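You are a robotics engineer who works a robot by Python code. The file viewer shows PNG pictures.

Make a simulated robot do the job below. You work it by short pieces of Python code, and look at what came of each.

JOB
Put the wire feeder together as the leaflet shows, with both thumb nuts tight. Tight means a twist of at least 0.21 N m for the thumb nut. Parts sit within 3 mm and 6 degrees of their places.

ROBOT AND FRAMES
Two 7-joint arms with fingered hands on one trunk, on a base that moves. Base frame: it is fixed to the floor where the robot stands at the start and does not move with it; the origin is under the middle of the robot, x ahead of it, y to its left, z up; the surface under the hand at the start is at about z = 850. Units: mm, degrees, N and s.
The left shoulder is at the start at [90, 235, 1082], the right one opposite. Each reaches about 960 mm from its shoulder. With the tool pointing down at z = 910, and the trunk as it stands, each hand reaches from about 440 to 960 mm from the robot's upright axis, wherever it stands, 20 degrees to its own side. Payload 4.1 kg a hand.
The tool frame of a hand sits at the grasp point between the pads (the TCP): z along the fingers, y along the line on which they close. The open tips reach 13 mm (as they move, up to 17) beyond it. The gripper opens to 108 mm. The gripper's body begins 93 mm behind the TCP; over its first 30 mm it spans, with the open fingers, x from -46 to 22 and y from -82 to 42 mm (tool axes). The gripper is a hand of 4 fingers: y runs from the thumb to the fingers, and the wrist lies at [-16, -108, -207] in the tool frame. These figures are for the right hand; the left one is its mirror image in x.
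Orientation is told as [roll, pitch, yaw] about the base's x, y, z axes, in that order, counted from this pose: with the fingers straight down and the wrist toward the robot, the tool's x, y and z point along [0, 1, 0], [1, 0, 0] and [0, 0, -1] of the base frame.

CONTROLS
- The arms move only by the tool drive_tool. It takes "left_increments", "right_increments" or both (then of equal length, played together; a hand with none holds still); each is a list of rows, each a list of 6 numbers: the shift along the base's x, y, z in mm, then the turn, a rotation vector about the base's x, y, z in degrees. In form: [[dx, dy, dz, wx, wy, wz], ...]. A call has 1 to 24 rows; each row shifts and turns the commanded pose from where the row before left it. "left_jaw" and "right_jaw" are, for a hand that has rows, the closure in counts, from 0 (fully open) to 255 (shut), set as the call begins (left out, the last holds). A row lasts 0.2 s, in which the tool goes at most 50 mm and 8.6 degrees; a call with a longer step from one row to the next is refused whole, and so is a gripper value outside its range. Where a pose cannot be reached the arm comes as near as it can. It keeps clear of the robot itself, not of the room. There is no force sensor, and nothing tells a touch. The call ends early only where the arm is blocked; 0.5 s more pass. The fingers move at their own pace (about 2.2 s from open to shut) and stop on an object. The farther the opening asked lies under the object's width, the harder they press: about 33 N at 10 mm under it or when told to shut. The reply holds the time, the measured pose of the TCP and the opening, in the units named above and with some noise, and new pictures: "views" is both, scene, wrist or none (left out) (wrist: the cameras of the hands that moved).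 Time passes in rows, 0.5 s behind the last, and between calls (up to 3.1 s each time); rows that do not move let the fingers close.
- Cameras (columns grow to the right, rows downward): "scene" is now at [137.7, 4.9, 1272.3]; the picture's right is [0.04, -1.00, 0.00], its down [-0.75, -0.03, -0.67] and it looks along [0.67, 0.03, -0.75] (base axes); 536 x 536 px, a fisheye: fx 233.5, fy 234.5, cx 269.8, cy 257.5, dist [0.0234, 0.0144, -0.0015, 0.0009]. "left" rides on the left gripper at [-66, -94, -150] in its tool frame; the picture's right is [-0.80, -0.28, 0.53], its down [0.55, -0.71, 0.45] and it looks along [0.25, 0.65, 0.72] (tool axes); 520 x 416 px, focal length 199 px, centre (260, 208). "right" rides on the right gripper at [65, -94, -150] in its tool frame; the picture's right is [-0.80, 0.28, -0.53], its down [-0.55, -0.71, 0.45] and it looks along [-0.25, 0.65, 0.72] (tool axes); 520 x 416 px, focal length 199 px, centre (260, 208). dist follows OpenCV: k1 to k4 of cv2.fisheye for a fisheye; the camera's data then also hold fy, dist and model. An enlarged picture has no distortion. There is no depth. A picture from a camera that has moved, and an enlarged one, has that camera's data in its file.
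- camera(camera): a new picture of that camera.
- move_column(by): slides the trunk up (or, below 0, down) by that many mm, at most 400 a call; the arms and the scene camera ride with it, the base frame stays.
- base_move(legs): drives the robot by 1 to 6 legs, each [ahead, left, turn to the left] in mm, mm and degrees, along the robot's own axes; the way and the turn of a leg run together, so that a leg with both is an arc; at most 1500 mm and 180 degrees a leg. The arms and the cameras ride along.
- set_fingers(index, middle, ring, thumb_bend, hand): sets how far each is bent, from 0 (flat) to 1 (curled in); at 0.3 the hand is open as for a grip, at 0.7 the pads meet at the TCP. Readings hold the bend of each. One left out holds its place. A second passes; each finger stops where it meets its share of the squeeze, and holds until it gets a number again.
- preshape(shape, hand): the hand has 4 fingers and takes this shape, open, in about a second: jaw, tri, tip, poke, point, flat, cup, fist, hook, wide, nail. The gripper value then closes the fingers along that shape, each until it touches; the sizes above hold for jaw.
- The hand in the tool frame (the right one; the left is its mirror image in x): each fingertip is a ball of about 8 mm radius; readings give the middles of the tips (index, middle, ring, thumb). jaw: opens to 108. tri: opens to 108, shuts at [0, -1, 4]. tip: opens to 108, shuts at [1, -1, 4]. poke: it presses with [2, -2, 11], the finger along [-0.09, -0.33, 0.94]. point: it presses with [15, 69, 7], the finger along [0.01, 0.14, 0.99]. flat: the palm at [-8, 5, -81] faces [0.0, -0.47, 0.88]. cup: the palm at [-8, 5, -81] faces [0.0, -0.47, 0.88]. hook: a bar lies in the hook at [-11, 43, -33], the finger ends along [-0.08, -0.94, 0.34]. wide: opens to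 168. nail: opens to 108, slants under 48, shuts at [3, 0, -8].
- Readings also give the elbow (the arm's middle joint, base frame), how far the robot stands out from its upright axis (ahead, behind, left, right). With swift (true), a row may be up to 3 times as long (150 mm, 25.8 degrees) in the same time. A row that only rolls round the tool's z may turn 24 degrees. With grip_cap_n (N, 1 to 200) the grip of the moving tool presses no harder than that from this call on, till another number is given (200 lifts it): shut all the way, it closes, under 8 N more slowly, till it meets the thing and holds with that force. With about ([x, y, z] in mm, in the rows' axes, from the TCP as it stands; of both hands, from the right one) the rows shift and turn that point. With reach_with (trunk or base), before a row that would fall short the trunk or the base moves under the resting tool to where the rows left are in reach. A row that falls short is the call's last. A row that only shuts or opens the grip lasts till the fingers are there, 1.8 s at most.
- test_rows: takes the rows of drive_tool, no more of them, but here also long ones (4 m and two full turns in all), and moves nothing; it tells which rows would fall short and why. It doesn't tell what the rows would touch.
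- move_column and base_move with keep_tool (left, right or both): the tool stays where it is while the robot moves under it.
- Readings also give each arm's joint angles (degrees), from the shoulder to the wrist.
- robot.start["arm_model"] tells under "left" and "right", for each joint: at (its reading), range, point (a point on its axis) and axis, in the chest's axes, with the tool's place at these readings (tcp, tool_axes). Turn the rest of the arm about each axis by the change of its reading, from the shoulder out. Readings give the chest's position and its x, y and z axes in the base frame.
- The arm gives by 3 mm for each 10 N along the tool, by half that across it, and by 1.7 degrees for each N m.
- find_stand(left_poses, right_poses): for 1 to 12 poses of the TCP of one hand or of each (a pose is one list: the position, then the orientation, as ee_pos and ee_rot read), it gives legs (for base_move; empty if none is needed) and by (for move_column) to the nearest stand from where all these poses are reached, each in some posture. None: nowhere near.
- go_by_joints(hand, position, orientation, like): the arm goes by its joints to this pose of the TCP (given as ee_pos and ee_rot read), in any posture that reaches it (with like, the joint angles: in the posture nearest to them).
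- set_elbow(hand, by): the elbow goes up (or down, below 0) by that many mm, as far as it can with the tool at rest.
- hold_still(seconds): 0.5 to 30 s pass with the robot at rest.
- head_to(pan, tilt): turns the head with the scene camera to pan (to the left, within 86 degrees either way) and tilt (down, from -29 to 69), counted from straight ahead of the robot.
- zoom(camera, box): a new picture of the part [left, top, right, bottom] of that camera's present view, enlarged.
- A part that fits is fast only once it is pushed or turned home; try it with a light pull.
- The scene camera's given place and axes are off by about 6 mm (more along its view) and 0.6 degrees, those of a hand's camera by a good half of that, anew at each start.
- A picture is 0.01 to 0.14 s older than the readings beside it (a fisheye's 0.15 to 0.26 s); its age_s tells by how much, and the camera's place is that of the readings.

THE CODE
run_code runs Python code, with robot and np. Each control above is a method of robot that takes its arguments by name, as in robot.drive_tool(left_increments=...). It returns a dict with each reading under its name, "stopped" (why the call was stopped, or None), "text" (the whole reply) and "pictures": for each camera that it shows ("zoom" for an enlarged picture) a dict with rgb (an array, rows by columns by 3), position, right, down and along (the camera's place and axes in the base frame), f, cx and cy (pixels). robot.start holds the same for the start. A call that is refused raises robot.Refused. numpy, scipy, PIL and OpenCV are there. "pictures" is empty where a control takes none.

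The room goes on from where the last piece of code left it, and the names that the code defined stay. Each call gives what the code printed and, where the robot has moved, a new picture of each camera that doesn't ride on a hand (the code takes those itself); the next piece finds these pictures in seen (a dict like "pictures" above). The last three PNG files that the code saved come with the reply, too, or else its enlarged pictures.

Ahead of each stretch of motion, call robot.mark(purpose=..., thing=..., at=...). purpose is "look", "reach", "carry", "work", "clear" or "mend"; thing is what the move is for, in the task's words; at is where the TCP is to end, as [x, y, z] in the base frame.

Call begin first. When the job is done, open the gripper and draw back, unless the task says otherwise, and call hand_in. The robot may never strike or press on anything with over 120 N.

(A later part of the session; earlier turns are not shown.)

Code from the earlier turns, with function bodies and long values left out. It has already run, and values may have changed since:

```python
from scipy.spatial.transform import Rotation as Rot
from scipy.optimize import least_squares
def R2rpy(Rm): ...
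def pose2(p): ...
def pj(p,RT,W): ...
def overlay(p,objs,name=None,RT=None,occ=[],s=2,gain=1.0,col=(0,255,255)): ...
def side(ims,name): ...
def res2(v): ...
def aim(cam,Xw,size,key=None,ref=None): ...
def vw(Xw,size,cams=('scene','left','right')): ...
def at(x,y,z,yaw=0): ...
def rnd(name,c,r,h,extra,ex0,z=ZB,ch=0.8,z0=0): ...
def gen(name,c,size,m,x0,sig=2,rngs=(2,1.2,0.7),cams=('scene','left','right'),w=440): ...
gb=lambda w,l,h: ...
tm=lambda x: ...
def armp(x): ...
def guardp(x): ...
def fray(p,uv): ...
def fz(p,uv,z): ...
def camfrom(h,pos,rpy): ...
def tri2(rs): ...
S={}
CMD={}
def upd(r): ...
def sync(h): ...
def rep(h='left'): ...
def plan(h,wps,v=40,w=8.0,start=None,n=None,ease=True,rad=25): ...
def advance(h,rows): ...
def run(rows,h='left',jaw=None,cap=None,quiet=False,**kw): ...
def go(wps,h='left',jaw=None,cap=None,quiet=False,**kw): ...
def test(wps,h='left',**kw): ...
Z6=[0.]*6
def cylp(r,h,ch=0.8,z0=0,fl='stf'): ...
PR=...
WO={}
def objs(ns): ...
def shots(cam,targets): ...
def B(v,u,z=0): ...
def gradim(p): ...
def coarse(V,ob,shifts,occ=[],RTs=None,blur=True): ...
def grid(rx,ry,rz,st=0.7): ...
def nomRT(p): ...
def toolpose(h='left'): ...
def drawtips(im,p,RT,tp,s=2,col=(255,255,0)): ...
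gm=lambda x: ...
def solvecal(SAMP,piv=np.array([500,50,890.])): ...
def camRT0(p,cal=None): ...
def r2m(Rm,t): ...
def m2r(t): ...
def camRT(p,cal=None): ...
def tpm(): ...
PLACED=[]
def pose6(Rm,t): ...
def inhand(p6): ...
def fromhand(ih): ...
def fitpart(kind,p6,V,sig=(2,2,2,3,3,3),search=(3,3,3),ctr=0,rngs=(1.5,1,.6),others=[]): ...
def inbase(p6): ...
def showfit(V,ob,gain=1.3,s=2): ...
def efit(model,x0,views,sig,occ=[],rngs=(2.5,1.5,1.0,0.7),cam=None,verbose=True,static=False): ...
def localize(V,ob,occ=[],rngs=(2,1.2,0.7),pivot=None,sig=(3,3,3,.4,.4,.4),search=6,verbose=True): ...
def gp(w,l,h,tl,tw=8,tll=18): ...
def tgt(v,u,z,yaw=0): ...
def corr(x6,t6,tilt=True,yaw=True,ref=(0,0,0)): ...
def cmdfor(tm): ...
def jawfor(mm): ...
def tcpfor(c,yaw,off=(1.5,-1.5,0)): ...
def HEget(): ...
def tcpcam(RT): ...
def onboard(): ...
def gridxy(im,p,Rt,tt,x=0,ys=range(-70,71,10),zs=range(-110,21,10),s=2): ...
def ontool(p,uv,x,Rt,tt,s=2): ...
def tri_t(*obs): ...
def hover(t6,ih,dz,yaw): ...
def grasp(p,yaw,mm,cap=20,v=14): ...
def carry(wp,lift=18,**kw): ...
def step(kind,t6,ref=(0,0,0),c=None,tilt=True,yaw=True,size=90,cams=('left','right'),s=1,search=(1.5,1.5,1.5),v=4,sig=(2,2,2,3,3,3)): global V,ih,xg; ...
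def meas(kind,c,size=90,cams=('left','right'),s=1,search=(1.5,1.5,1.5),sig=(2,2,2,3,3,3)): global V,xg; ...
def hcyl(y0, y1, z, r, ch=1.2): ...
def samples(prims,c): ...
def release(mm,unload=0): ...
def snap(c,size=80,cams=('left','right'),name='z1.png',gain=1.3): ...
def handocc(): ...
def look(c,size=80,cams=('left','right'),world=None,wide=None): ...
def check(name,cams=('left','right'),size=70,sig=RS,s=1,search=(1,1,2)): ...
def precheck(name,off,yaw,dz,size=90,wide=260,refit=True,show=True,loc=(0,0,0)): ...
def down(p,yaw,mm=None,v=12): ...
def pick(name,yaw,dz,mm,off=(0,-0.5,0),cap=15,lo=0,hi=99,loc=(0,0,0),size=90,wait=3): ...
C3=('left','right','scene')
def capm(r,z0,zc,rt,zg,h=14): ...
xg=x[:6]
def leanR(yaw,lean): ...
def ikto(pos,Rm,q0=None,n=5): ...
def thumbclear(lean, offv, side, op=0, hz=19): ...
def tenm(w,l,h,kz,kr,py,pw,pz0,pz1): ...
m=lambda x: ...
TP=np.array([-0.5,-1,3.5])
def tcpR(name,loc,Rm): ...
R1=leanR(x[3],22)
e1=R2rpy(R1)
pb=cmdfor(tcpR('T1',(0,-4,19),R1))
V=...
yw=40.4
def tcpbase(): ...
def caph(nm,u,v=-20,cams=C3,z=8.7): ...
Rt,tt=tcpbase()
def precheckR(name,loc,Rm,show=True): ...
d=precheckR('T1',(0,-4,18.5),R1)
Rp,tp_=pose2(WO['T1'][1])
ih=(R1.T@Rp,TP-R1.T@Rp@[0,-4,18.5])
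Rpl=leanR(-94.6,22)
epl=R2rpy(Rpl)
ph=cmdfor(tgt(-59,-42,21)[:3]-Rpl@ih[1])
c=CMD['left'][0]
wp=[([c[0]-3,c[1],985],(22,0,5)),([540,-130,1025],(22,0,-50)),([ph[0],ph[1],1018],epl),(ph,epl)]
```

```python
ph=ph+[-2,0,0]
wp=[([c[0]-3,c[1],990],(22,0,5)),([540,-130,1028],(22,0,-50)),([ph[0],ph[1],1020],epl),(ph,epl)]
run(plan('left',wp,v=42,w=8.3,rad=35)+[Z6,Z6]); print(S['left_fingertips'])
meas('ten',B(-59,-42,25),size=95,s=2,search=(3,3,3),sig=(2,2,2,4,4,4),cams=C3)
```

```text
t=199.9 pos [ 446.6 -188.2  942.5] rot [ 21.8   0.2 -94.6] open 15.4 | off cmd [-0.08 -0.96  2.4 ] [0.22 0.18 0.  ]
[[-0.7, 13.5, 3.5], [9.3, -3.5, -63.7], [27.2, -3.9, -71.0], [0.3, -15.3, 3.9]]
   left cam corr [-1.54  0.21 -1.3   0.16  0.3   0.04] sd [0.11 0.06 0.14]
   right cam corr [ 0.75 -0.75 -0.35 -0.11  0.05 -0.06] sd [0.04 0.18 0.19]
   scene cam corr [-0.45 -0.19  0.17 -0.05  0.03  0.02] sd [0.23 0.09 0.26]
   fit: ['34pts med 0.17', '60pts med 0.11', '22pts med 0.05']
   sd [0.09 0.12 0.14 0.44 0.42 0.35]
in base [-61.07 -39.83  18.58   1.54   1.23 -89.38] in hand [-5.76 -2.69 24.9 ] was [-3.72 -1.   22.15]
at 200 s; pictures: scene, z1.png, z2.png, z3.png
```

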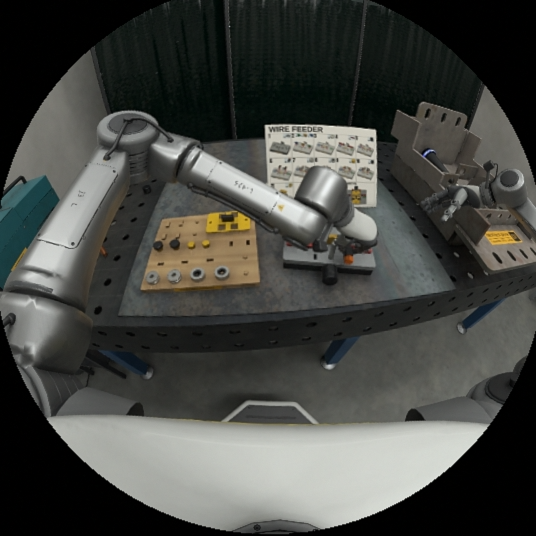

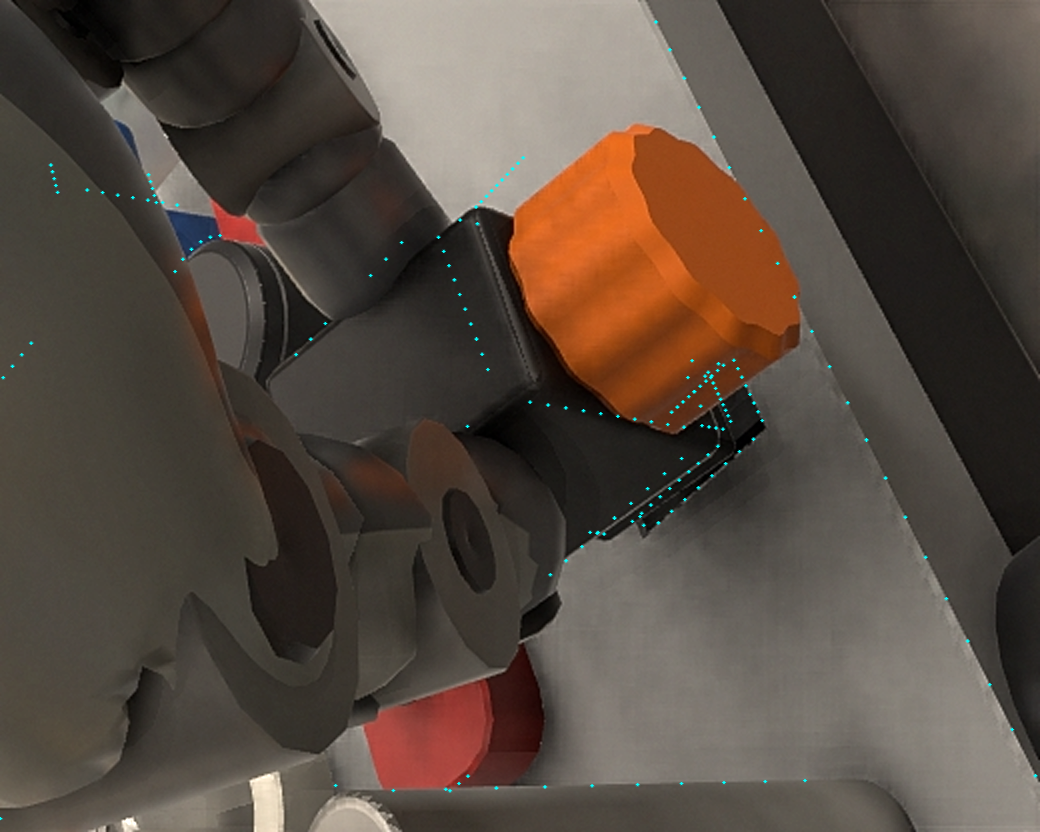

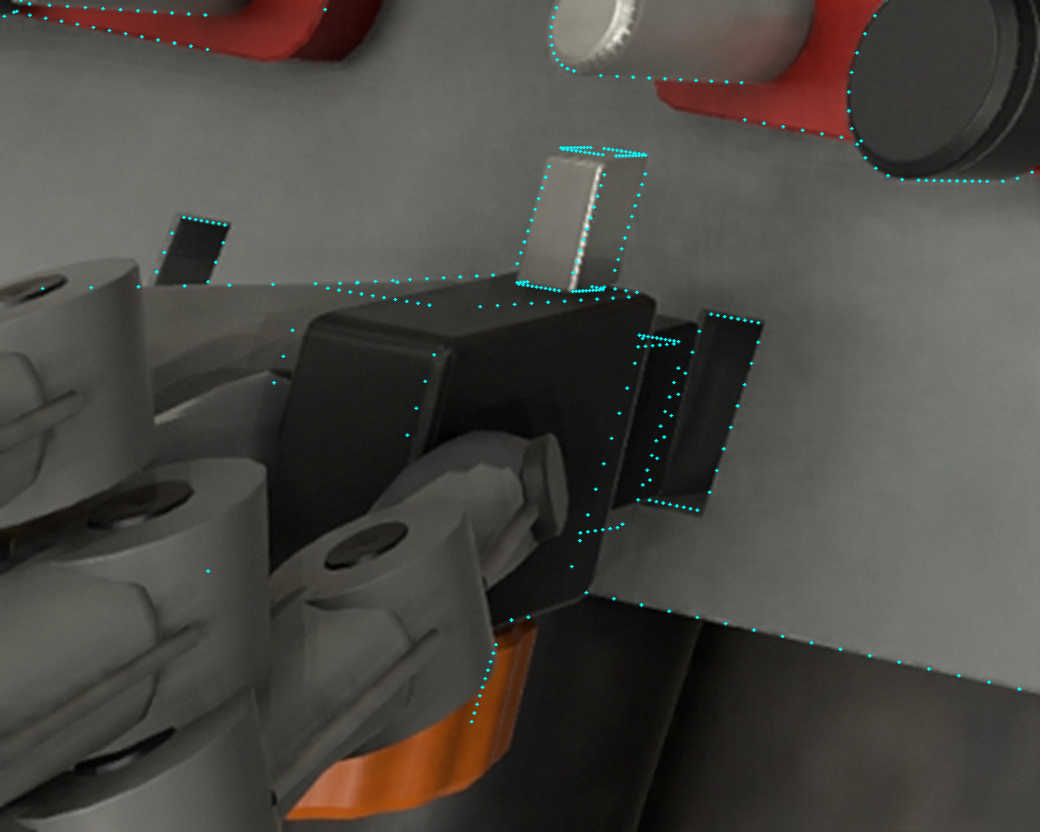

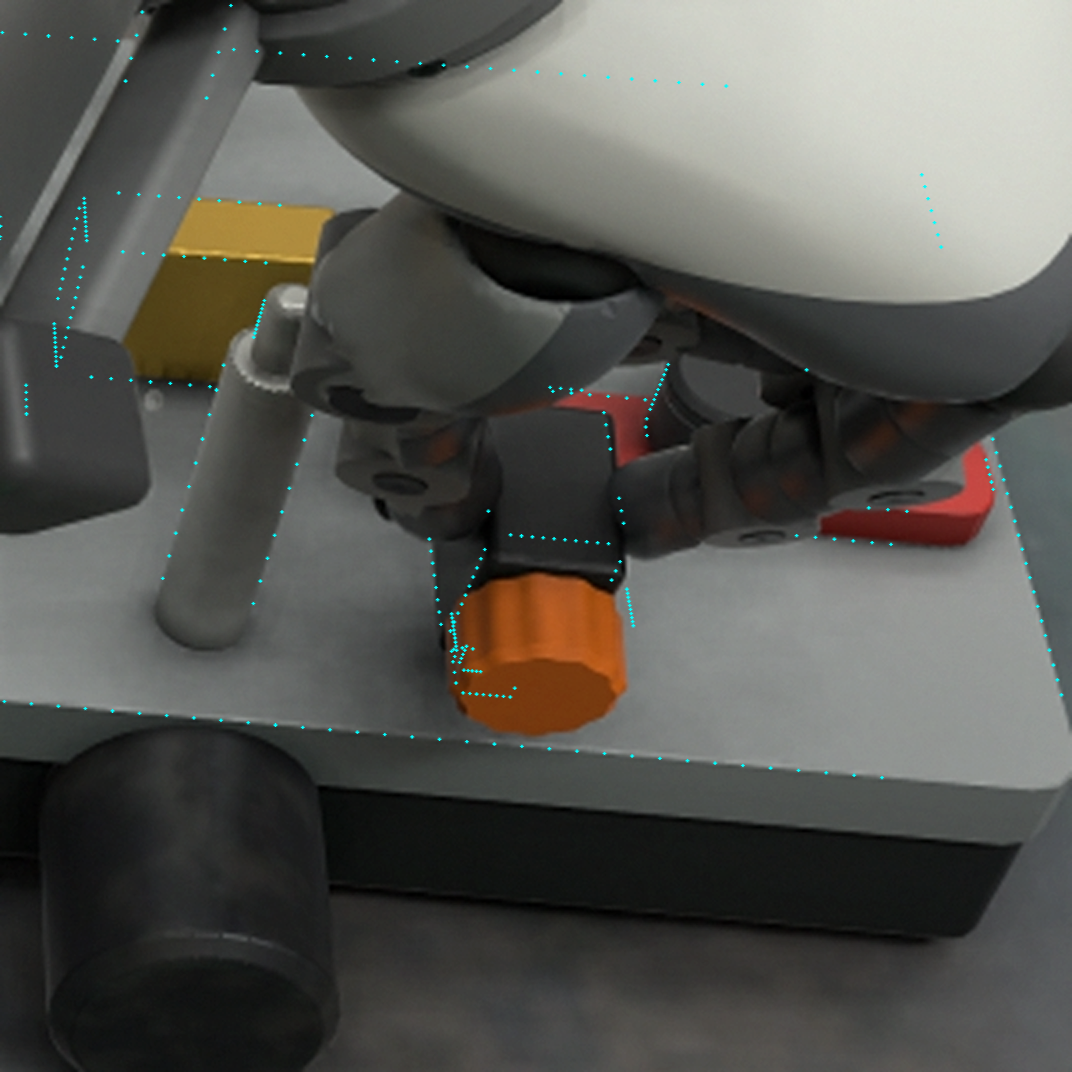

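```python
def ptfit(V,obs,x0):
    def rs(x):
        Rm,t=pose2(x); return np.concatenate([(pj(V[i],V[i]['RT'],(Rm@np.array(l,float)+t)[None])[0]-np.array(uv)/2)/V[i]['f']*np.linalg.norm(V[i]['RT'][1]-t) for i,l,uv in obs])
    s=least_squares(lambda d:rs(x0+d),np.zeros(6)); print('rms',np.sqrt(np.mean(s.fun**2))); return x0+s.x
w,l,h=9.5,14.9,25.1
obs=[(0,(w,-l,h),(478,207)),(0,(-w,-l,h),(533,387)),(0,(w,l,h),(268,385)),(1,(-w,l,h),(308,320)),(1,(w,l,h),(450,350)),(1,(w,l,0),(658,300)),(1,(w,-l,0),(592,592)),(1,(-3.9,28.2,6.2),(548,157)),(1,(3.9,28.2,6.2),(604,163)),(2,(-w,-l,h),(495,565)),(2,(w,-l,h),(625,572)),(2,(w,l,h),(612,412))]
x1=ptfit(V,obs,xg); print(inbase(x1))
PR['ten']=[q for q in PR['ten'] if q[0]!='obox']+[('caps',(0,-20,13.9),(0,-21,13.9),11.5)]
occ=handocc()+objs(['base']+PLACED)
x=efit(lambda x:[(tenm(*x[6:])+[('caps',(0,-20,13.9),(0,-21,13.9),11.5)],pose2(x[:6]))],np.r_[x1,19.2,29.8,25.1,13.9,11.5,28.2,7.8,0.9,6.2],V,[1,1,1,2,2,2,.4,.4,.5,.7,.5,.5,.3,.5,.5],occ=occ,rngs=(1,.7,.5)); print(inbase(x[:6]),x[6:])
showfit(V,[(tenm(*x[6:]),pose2(x[:6]))],gain=1.7)
```

```text
rms 0.6718683844667641
[-60.49 -39.9   16.91   8.78   3.27 -90.66]
   fit: ['56pts med 0.06', '112pts med 0.05', '20pts med 0.14']
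[-60.09 -40.03  16.92   8.55   2.66 -91.19] [18.99 29.97 25.06 14.03 11.73 27.77  7.77  0.85  6.27]
at 200 s; pictures: z1.png, z2.png, z3.png
```

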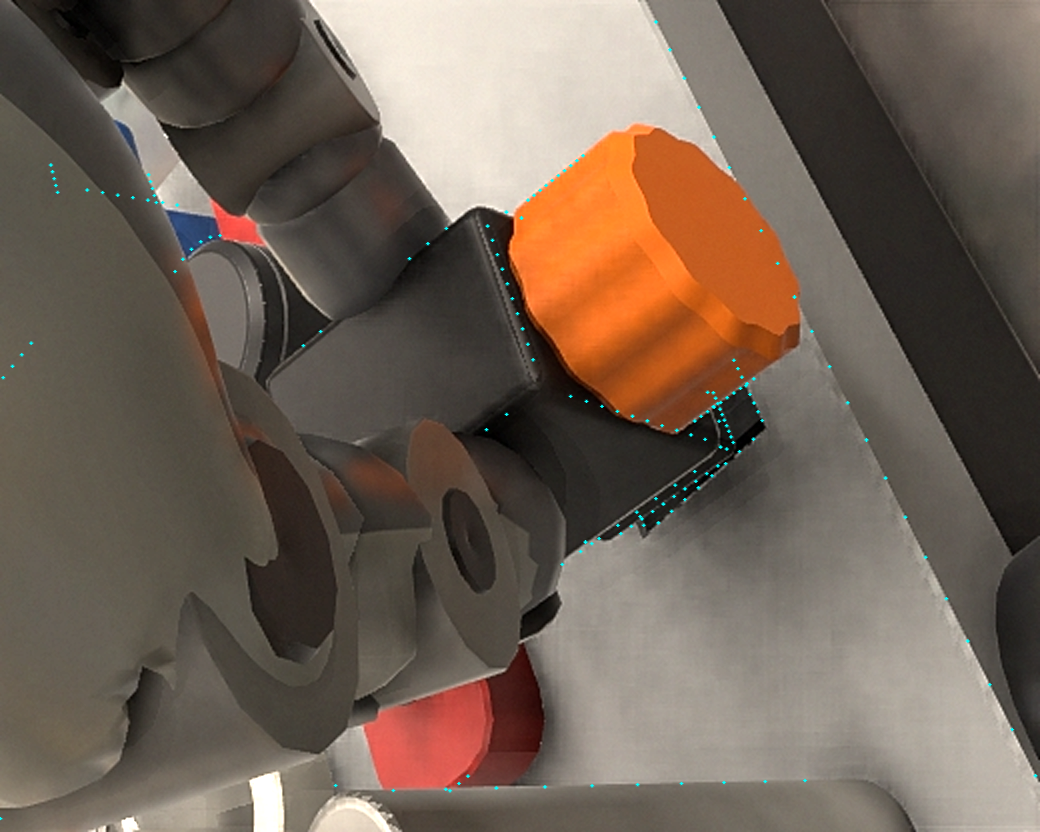

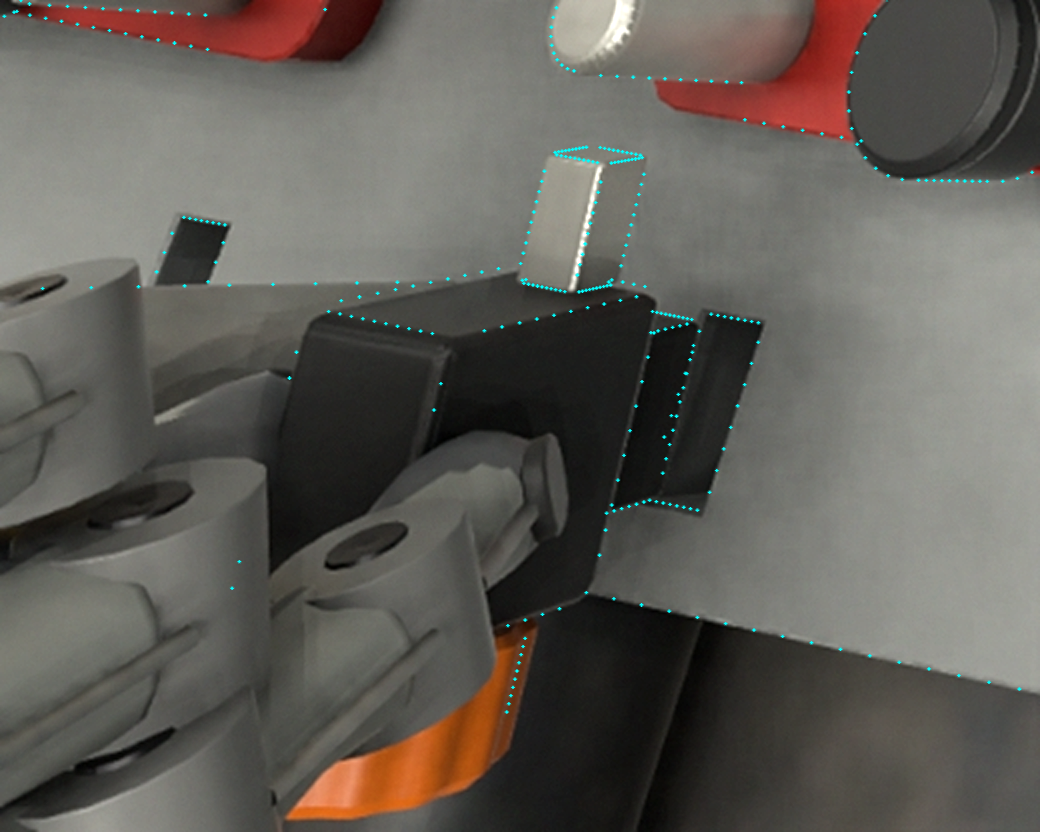

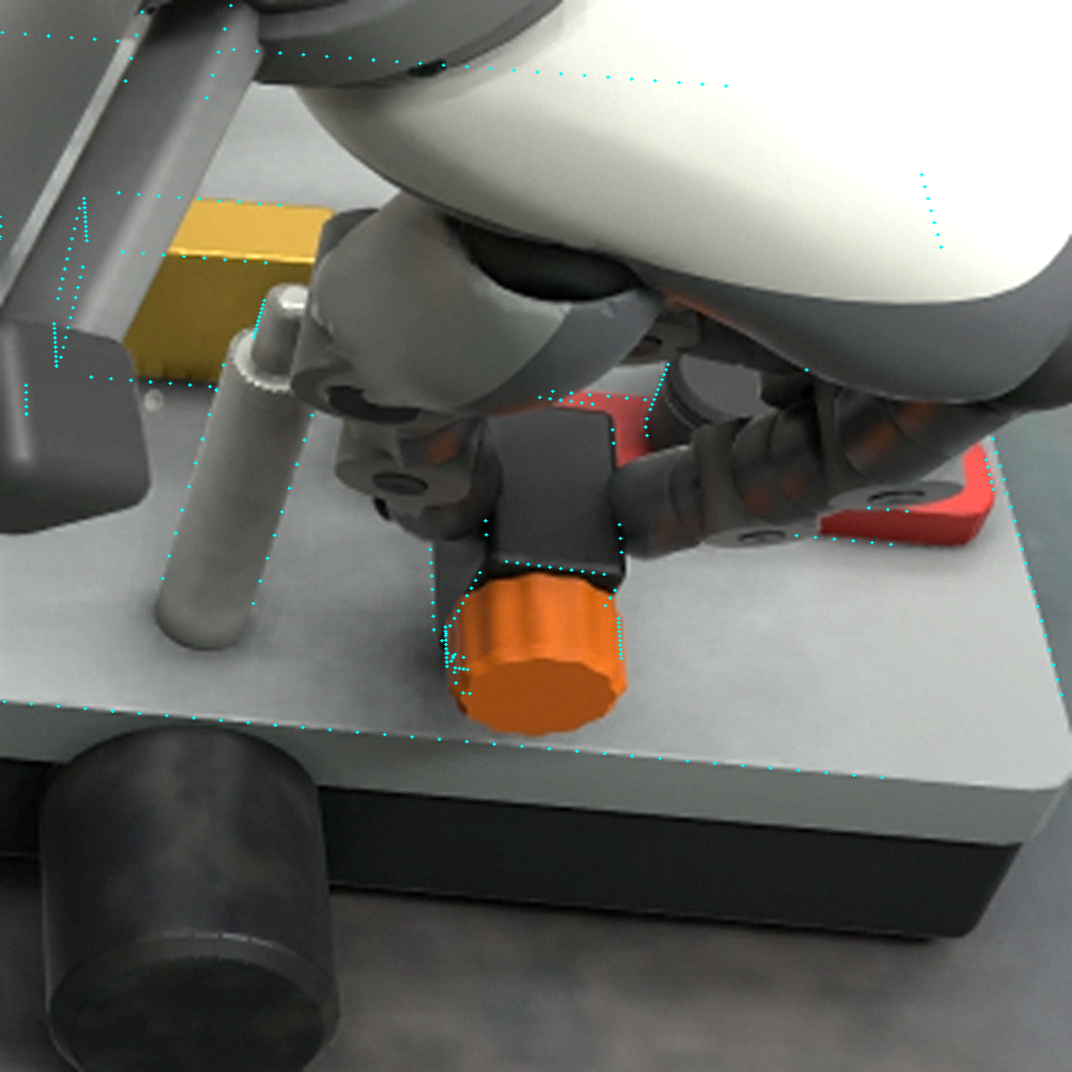

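```python
PR['ten']=tenm(*x[6:])+[('caps',(0,-20,13.9),(0,-21,13.9),11.5)]
def tgtT(v,u,z,yaw,rx=0,ry=0,ref=(0,0,-11.8)):
    Rb,tb=pose2(WO['base'][1]); Rm=Rb@Rot.from_euler('xyz',[rx,ry,yaw],degrees=True).as_matrix()
    return pose6(Rm,B(v,u,z)-Rm@np.array(ref))
xg=x[:6]; TS=(1.5,1.5,1.5,3,3,3)
ih=inhand(xg); p,e=corr(xg,tgtT(-59,-42,2.2,-90,2.8,1.8)); print(p-CMD['left'][0],e)
go([(p,e)],v=3,w=2.5)
meas('ten',B(-59,-42,20),size=95,s=1,search=(1.5,1.5,1.5),sig=TS,cams=C3)
def tab(): Rm,t=pose2(inbase(xg)); return t+Rm@[0,0,-11.8]
print('tab',tab())
```

```text
[ 3.12 -2.3  -2.55] [ 16.24  -0.73 -93.15]
t=201.2 pos [ 448.  -190.5  939.4] rot [ 16.1  -0.7 -93.1] open 15.5 | off cmd [-1.8  -0.96  1.85] [0.04 0.14 0.04]
   left cam corr [-1.18  1.45 -1.3   0.1   0.43 -0.07] sd [0.1  0.05 0.15]
   right cam corr [ 0.69 -0.91 -0.26 -0.11  0.06 -0.05] sd [0.04 0.22 0.21]
   scene cam corr [-0.5  -0.35  0.25 -0.03  0.14 -0.02] sd [0.2  0.08 0.23]
   fit: ['38pts med 0.05', '105pts med 0.08', '17pts med 0.14']
   sd [0.06 0.12 0.1  0.19 0.48 0.26]
in base [-60.46 -42.87  13.84   3.17   1.23 -90.13] in hand [-4.61 -2.16 26.64] was [-5.47 -2.47 26.82]
tab [-59.81 -42.62   2.06]
at 201 s; pictures: scene, z1.png, z2.png, z3.png
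```

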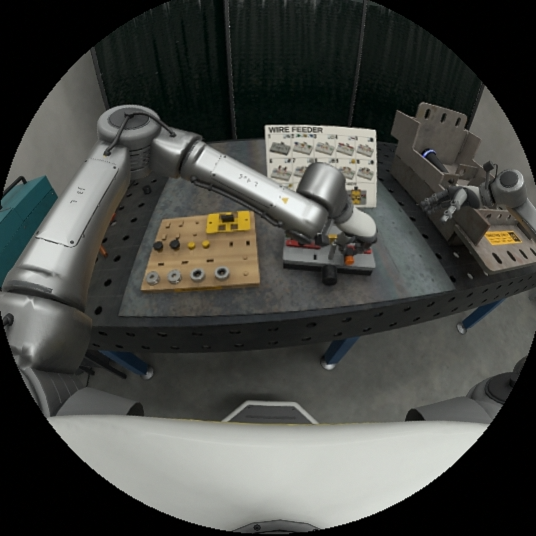

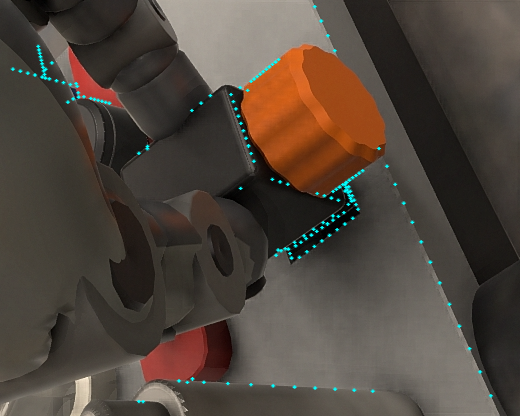

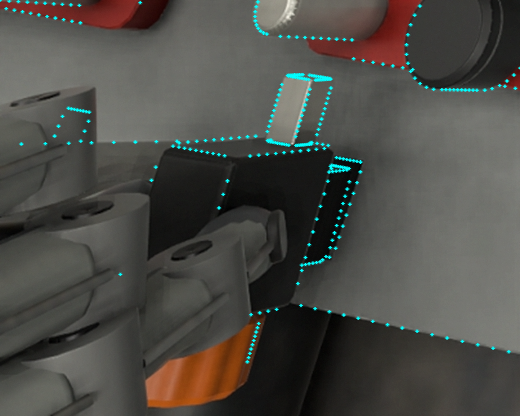

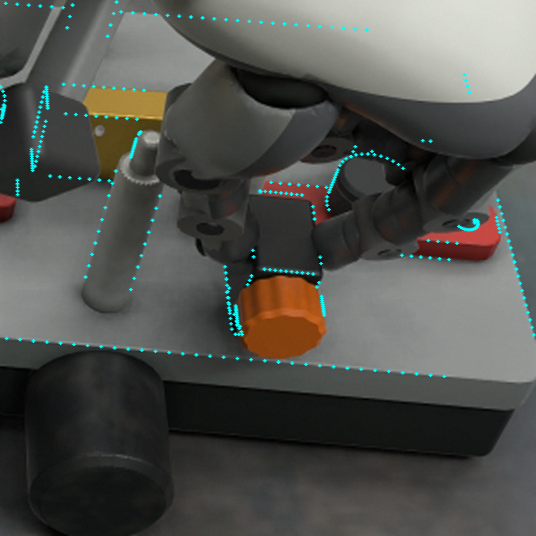

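```python
import inspect
import dis
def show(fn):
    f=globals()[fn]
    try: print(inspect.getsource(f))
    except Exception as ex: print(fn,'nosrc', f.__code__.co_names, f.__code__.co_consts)
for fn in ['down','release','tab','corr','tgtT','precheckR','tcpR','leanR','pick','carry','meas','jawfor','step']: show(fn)
print(PLACED, list(WO.keys()))
```

```text
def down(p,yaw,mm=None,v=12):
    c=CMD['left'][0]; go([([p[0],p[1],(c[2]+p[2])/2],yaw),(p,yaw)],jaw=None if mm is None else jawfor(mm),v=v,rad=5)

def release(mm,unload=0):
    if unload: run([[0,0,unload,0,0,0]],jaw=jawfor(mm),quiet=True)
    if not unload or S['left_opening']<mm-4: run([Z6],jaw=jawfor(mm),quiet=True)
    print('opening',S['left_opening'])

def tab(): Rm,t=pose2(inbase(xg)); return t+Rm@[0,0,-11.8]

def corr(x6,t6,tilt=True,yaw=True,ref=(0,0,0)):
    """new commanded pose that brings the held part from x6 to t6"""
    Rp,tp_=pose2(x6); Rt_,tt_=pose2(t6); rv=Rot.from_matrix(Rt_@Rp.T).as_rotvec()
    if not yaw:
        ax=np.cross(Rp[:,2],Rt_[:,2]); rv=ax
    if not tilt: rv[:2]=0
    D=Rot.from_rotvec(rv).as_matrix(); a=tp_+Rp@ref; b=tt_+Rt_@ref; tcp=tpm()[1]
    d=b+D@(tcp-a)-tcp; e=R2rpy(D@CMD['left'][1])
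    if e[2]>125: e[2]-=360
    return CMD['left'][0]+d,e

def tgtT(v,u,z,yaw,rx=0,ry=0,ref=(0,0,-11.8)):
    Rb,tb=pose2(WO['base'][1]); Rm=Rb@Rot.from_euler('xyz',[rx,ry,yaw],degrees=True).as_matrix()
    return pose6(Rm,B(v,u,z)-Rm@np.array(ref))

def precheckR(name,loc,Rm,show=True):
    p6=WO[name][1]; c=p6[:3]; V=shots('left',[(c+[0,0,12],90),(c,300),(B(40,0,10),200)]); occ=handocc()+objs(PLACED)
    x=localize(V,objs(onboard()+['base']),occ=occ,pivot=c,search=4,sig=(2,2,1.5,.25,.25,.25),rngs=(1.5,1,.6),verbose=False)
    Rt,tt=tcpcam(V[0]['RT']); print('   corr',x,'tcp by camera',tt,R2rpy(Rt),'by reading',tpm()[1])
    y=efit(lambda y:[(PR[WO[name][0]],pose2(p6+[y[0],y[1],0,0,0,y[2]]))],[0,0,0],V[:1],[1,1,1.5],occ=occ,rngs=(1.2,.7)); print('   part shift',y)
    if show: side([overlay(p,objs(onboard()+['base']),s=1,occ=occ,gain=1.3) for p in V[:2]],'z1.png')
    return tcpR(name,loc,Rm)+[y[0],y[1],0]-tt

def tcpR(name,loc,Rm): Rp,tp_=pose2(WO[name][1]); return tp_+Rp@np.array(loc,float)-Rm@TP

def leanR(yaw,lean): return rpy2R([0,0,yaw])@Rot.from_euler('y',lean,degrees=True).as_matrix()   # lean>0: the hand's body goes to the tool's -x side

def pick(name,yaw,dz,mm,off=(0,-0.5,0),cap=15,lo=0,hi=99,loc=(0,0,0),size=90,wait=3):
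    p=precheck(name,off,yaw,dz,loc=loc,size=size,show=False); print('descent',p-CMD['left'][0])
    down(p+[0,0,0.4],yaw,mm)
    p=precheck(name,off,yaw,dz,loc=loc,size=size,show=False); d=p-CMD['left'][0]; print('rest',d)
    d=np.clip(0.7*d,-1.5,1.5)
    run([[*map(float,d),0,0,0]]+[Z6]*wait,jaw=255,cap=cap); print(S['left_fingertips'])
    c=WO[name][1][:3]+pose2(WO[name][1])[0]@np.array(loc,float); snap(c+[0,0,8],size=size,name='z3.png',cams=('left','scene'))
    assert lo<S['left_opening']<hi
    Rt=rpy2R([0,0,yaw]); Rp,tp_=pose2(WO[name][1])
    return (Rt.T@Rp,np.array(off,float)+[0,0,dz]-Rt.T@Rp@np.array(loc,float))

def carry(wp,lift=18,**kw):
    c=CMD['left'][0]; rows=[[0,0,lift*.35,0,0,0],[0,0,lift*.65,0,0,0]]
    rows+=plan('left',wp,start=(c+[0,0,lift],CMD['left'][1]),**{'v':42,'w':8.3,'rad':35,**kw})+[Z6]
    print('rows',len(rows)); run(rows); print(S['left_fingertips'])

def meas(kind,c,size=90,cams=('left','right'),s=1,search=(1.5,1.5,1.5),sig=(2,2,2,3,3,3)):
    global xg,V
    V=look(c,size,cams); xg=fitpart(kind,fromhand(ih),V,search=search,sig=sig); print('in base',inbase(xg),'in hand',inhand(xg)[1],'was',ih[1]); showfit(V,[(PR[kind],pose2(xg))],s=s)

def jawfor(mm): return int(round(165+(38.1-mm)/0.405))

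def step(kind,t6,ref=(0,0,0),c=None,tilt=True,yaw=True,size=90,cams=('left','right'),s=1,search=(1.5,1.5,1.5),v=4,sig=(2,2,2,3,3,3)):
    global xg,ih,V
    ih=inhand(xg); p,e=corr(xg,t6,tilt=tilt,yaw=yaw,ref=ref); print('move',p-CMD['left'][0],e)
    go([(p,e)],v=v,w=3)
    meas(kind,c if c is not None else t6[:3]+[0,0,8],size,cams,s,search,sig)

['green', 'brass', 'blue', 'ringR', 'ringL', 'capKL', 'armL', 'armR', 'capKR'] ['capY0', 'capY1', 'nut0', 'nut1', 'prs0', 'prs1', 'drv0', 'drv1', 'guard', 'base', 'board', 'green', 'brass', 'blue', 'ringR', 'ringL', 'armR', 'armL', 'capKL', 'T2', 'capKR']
at 201 s; pictures: none, as the robot has not moved
```

```python
ih=inhand(xg)
r=meas('ten',B(-59,-42,20),size=95,sig=TS,cams=C3)
print(r); tab()
print(corr(xg,tgtT(-59,-42,2,-90,3,1.2)))
```

```text
left cam corr [-1.19  1.45 -1.3   0.1   0.43 -0.07] sd [0.1  0.05 0.15]
   right cam corr [ 0.68 -0.94 -0.23 -0.11  0.06 -0.05] sd [0.04 0.23 0.22]
   scene cam corr [-0.53 -0.34  0.27 -0.03  0.15 -0.02] sd [0.21 0.08 0.24]
   fit: ['54pts med 0.09', '100pts med 0.10', '20pts med 0.07']
   sd [0.06 0.09 0.09 0.2  0.36 0.25]
in base [-60.47 -43.42  13.6    3.84  -0.52 -89.37] in hand [-4.7  -1.61 26.87] was [-4.61 -2.16 26.64]
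None
(array([ 451.07, -189.25,  937.72]), array([ 15.42,   1.  , -93.77]))
at 201 s; pictures: z1.png, z2.png, z3.png
```

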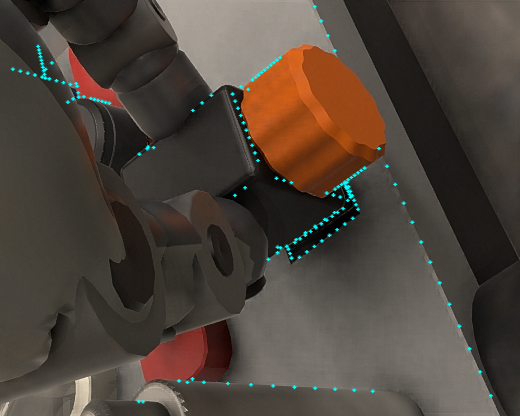

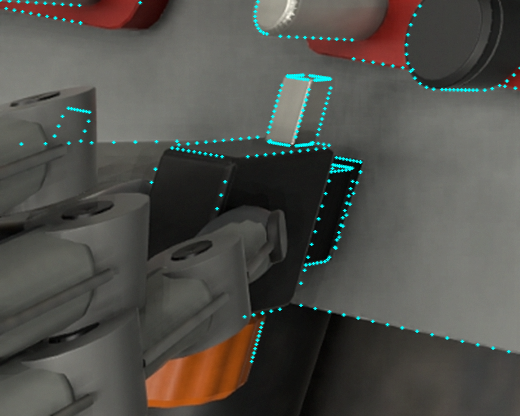

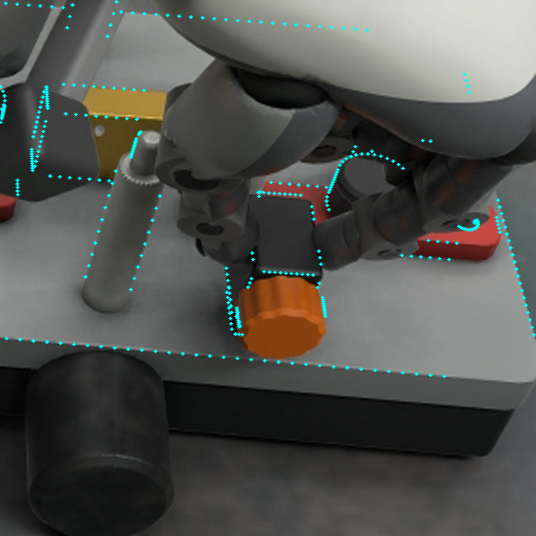

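```python
print(tab())
import io,contextlib
res=[]
for i in range(3):
    with contextlib.redirect_stdout(io.StringIO()):
        meas('ten',B(-59,-42,20),size=95,sig=TS,cams=C3)
    res.append(np.r_[inbase(xg),tab()]); print(res[-1])
print(TS)
print(type(PR['ten']), [ (type(a)) for a in PR['ten']] if isinstance(PR['ten'],(list,tuple)) else PR['ten'].keys())
```

```text
[-59.68 -43.52   1.82]
[-60.49 -43.41  13.45   3.75  -0.7  -89.04 -59.72 -43.54   1.67]
[-60.5  -43.16  13.4    3.74   0.66 -89.05 -59.73 -43.01   1.62]
[-60.46 -43.34  13.54   3.76  -0.33 -89.33 -59.68 -43.4    1.77]
(1.5, 1.5, 1.5, 3, 3, 3)
<class 'list'> [<class 'tuple'>, <class 'tuple'>, <class 'tuple'>, <class 'tuple'>, <class 'tuple'>, <class 'tuple'>]
at 201 s; pictures: z1.png, z2.png, z3.png
```

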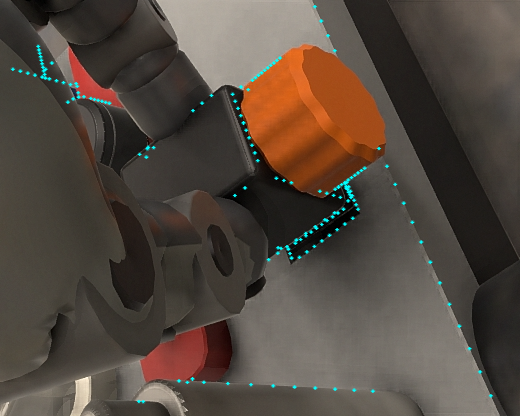

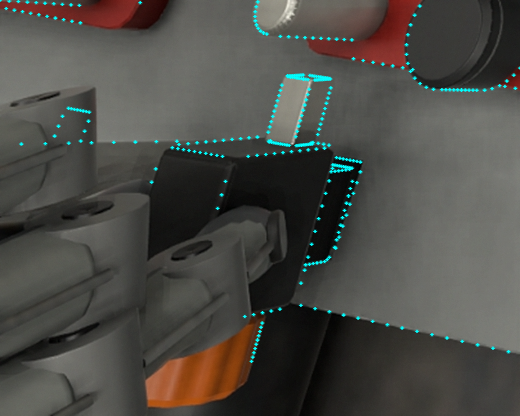

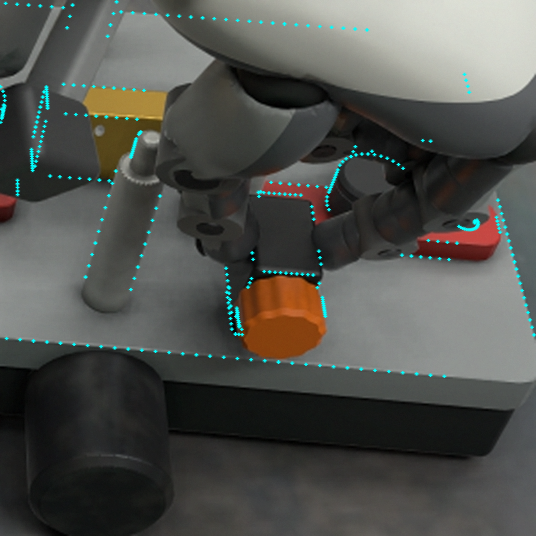

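```python
ih=inhand(xg)
robot.mark(purpose='carry',thing='tensioner (right)',at=[449,-189.5,926])
Rb=pose2(WO['base'][1])[0]
d=Rb@np.array([0.7,1.1,0])
run([[d[0],d[1],0,0,0,0],[0,0,-2,0,0,0],[0,0,-3.5,0,0,0],Z6])
meas('ten',B(-59,-42,20),size=95,sig=TS,cams=C3); print(tab())
```

```text
t=202.2 pos [ 450.  -189.8  933.6] rot [ 16.   -0.7 -93.1] open 15.1 | off cmd [-0.59 -1.3   1.55] [0.04 0.24 0.04]
   left cam corr [-1.16 -0.45 -0.17  0.02  0.43  0.01] sd [0.14 0.06 0.23]
   right cam corr [ 0.83 -0.86 -0.38 -0.11  0.05 -0.04] sd [0.05 0.22 0.21]
   scene cam corr [ 0.06 -0.27 -0.28 -0.08  0.15  0.03] sd [0.24 0.09 0.26]
   fit: ['36pts med 0.04', '92pts med 0.05', '17pts med 0.13']
   sd [0.08 0.14 0.12 0.3  0.5  0.29]
in base [-59.56 -42.1    7.97   4.02   1.02 -89.89] in hand [-5.58 -2.08 26.43] was [-4.7  -1.69 26.93]
[-58.74 -41.89  -3.8 ]
at 202 s; pictures: scene, z1.png, z2.png, z3.png
```

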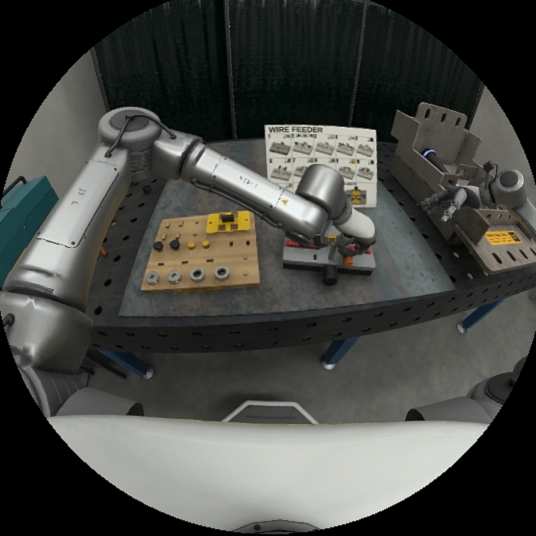

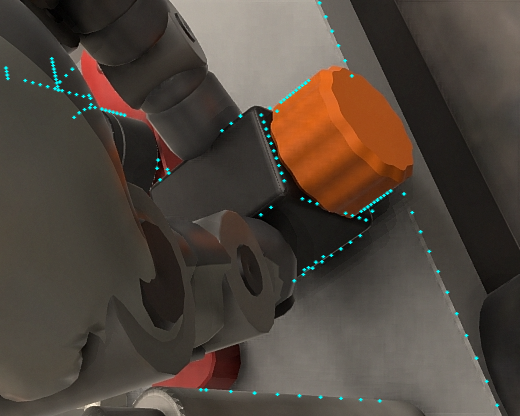

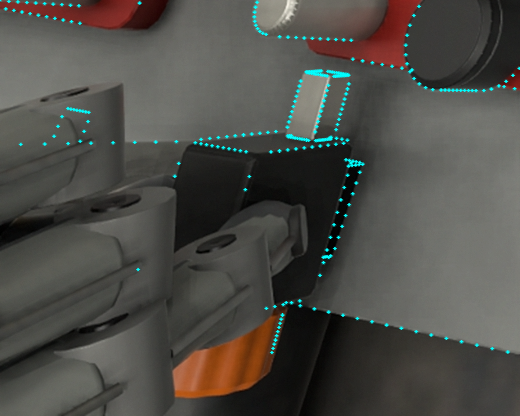

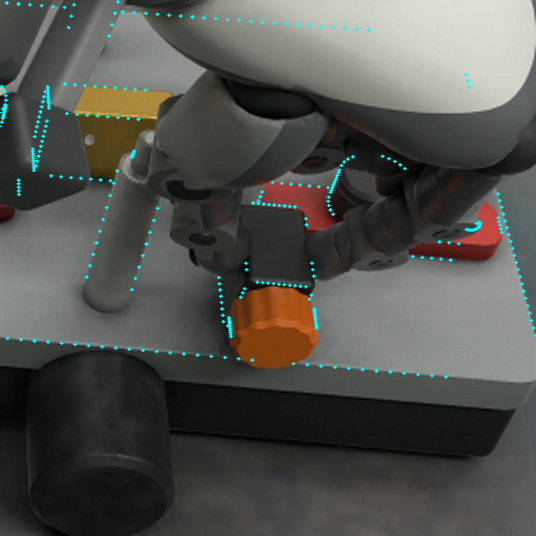

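```python
ih=inhand(xg)
d=Rb@np.array([1.0,0.2,0])
run([[d[0]*.5,d[1]*.5,-4,0,0,0],[d[0]*.5,d[1]*.5,-3.7,0,0,0],Z6])
meas('ten',B(-59,-42,15),size=95,sig=TS,cams=C3); print(tab())
```

```text
t=203.1 pos [ 450.6 -191.   928.4] rot [ 16.2  -0.9 -93.2] open 15.2 | off cmd [-1.   -2.62  4.05] [-0.17  0.05 -0.05]
   left cam corr [-1.22 -0.91 -0.38  0.01  0.25  0.01] sd [0.16 0.07 0.26]
   right cam corr [ 0.88 -0.69 -0.46 -0.08  0.07 -0.05] sd [0.05 0.23 0.22]
   scene cam corr [-0.25 -0.26 -0.03 -0.02 -0.05  0.02] sd [0.25 0.09 0.27]
   fit: ['38pts med 0.05', '96pts med 0.07', '32pts med 0.08']
   sd [0.08 0.13 0.09 0.24 0.56 0.23]
in base [-59.02 -41.85   0.94   2.7    0.14 -89.42] in hand [-6.29 -3.6  28.11] was [-5.58 -2.08 26.43]
[-58.47 -41.82 -10.85]
at 203 s; pictures: scene, z1.png, z2.png, z3.png
```

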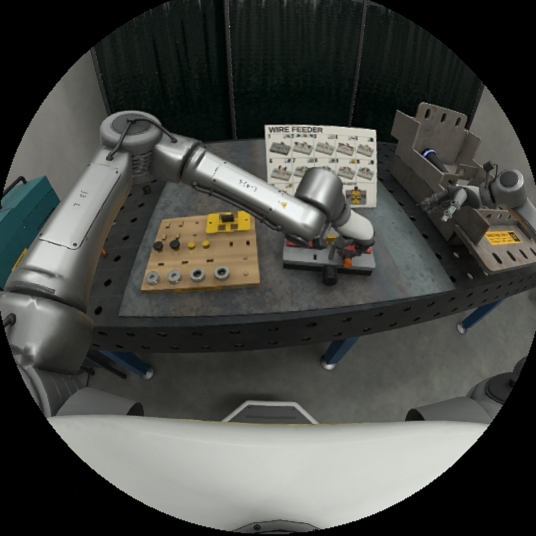

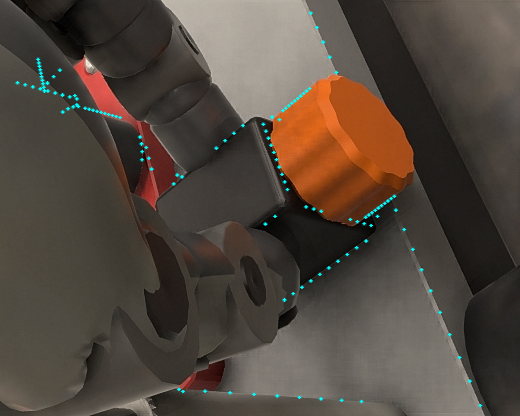

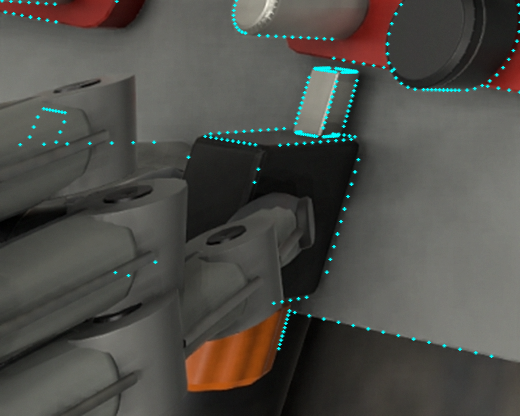

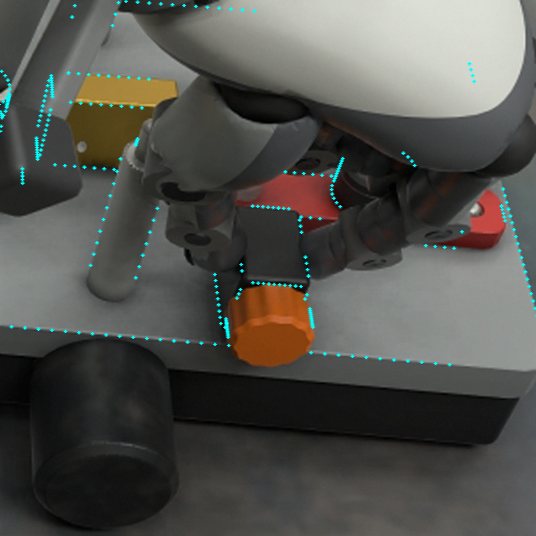

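```python
snap(B(-58,-10,60),size=90,cams=('left','right','scene'),name='z1.png')
r=robot.camera(camera='left'); print(r['left_ee_pos'],r['left_ee_rot'],r['left_fingertips'],r['left_bend'])
for i in range(3):
    r=robot.camera(camera='left'); print(r['left_ee_pos'],r['left_ee_rot'])
print(CMD['left'][0])
```

```text
Traceback (most recent call last):
  File "code118", line 2, in <module>
    r=robot.camera(camera='left'); print(r['left_ee_pos'],r['left_ee_rot'],r['left_fingertips'],r['left_bend'])
                                         ~^^^^^^^^^^^^^^^
KeyError: 'left_ee_pos'
at 203 s; pictures: z1.png
```

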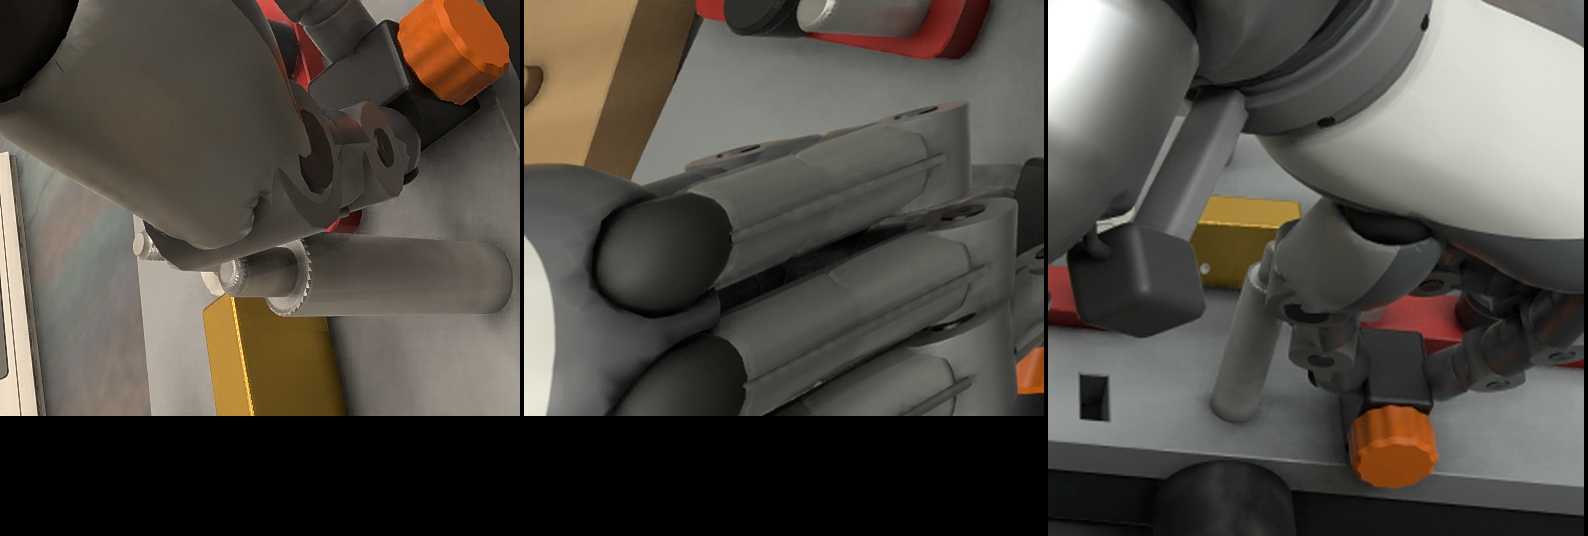

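```python
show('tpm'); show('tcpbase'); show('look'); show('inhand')
for i in range(3):
    V=look(B(-59,-42,15),95,('left',))
    Rt,tt=tcpcam(V[0]['RT']); print(tt,R2rpy(Rt), tt-CMD['left'][0])
print(tpm()[1], xg)
Rp,tp_=pose2(xg); print(Rt.T@(tp_-tt))
```

```text
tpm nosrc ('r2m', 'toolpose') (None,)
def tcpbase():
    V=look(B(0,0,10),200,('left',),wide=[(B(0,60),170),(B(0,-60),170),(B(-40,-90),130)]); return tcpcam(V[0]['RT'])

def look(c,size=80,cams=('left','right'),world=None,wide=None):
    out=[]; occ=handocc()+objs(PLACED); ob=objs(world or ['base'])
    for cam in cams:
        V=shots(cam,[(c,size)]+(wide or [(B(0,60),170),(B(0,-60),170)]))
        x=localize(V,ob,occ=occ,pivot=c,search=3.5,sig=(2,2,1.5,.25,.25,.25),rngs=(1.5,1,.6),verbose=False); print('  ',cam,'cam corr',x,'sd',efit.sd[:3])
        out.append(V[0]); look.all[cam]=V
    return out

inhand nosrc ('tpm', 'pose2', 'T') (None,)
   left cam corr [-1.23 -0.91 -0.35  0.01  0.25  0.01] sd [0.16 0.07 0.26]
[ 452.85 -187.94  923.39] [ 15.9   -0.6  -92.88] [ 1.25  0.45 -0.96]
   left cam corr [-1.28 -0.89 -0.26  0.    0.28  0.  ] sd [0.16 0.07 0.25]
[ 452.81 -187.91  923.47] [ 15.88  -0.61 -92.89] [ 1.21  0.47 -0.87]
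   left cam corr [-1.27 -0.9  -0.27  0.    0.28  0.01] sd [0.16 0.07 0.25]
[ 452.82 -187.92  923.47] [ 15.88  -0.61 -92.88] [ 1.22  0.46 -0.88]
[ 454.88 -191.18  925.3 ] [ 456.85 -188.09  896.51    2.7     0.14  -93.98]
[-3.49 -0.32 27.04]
at 203 s; pictures: 1083_zoom.png, 1084_zoom.png, 1085_zoom.png
```

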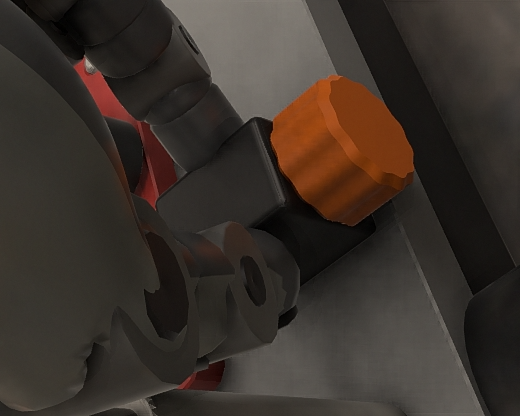

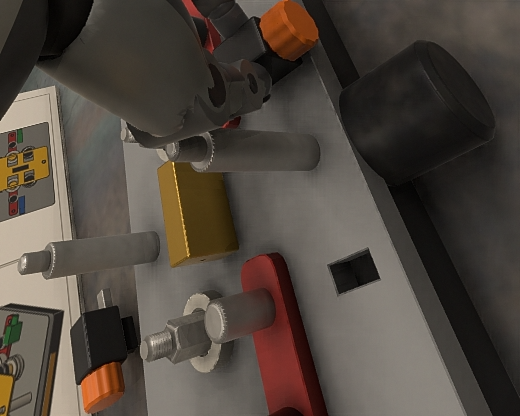

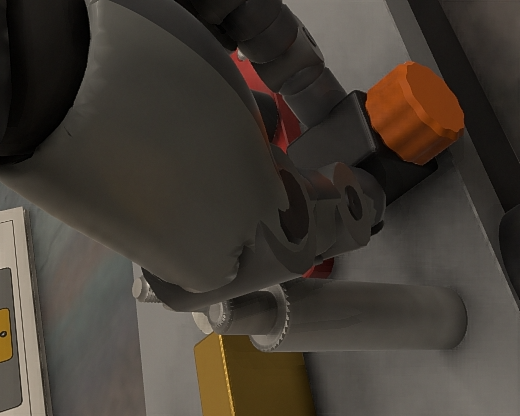

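```python
ih=inhand(xg)
robot.mark(purpose='work',thing='tensioner (right)',at=[451,-190,924])
run([[0.4,-0.3,-2.2,0,0,0],[0.3,-0.3,-2.0,0,0,0],Z6])
meas('ten',B(-59,-42,15),size=95,sig=TS,cams=C3); print(tab())
Rt,tt=tcpcam(V[0]['RT']); print(tt,R2rpy(Rt), tt-CMD['left'][0])
```

```text
t=203.7 pos [ 450.3 -189.5  926.3] rot [ 16.3  -0.8 -93. ] open 15.9 | off cmd [-2.   -0.52  6.15] [-0.07 -0.06  0.15]
   left cam corr [-0.85  0.19  0.08  0.05  0.19  0.01] sd [0.16 0.06 0.27]
   right cam corr [ 0.75 -0.85 -0.22 -0.12  0.07 -0.05] sd [0.05 0.23 0.22]
   scene cam corr [-0.21 -0.31 -0.07 -0.03  0.03  0.03] sd [0.23 0.09 0.26]
   fit: ['44pts med 0.06', '97pts med 0.07', '21pts med 0.08']
   sd [0.08 0.11 0.09 0.23 0.45 0.24]
in base [-58.93 -42.     0.5    1.32  -0.59 -89.8 ] in hand [-5.42 -1.89 26.66] was [-6.29 -3.6  28.11]
[-58.66 -42.12 -11.29]
[ 453.64 -188.05  922.17] [ 16.03  -0.65 -92.84] [1.34 0.94 2.02]
at 204 s; pictures: scene, z1.png, z2.png, z3.png
```

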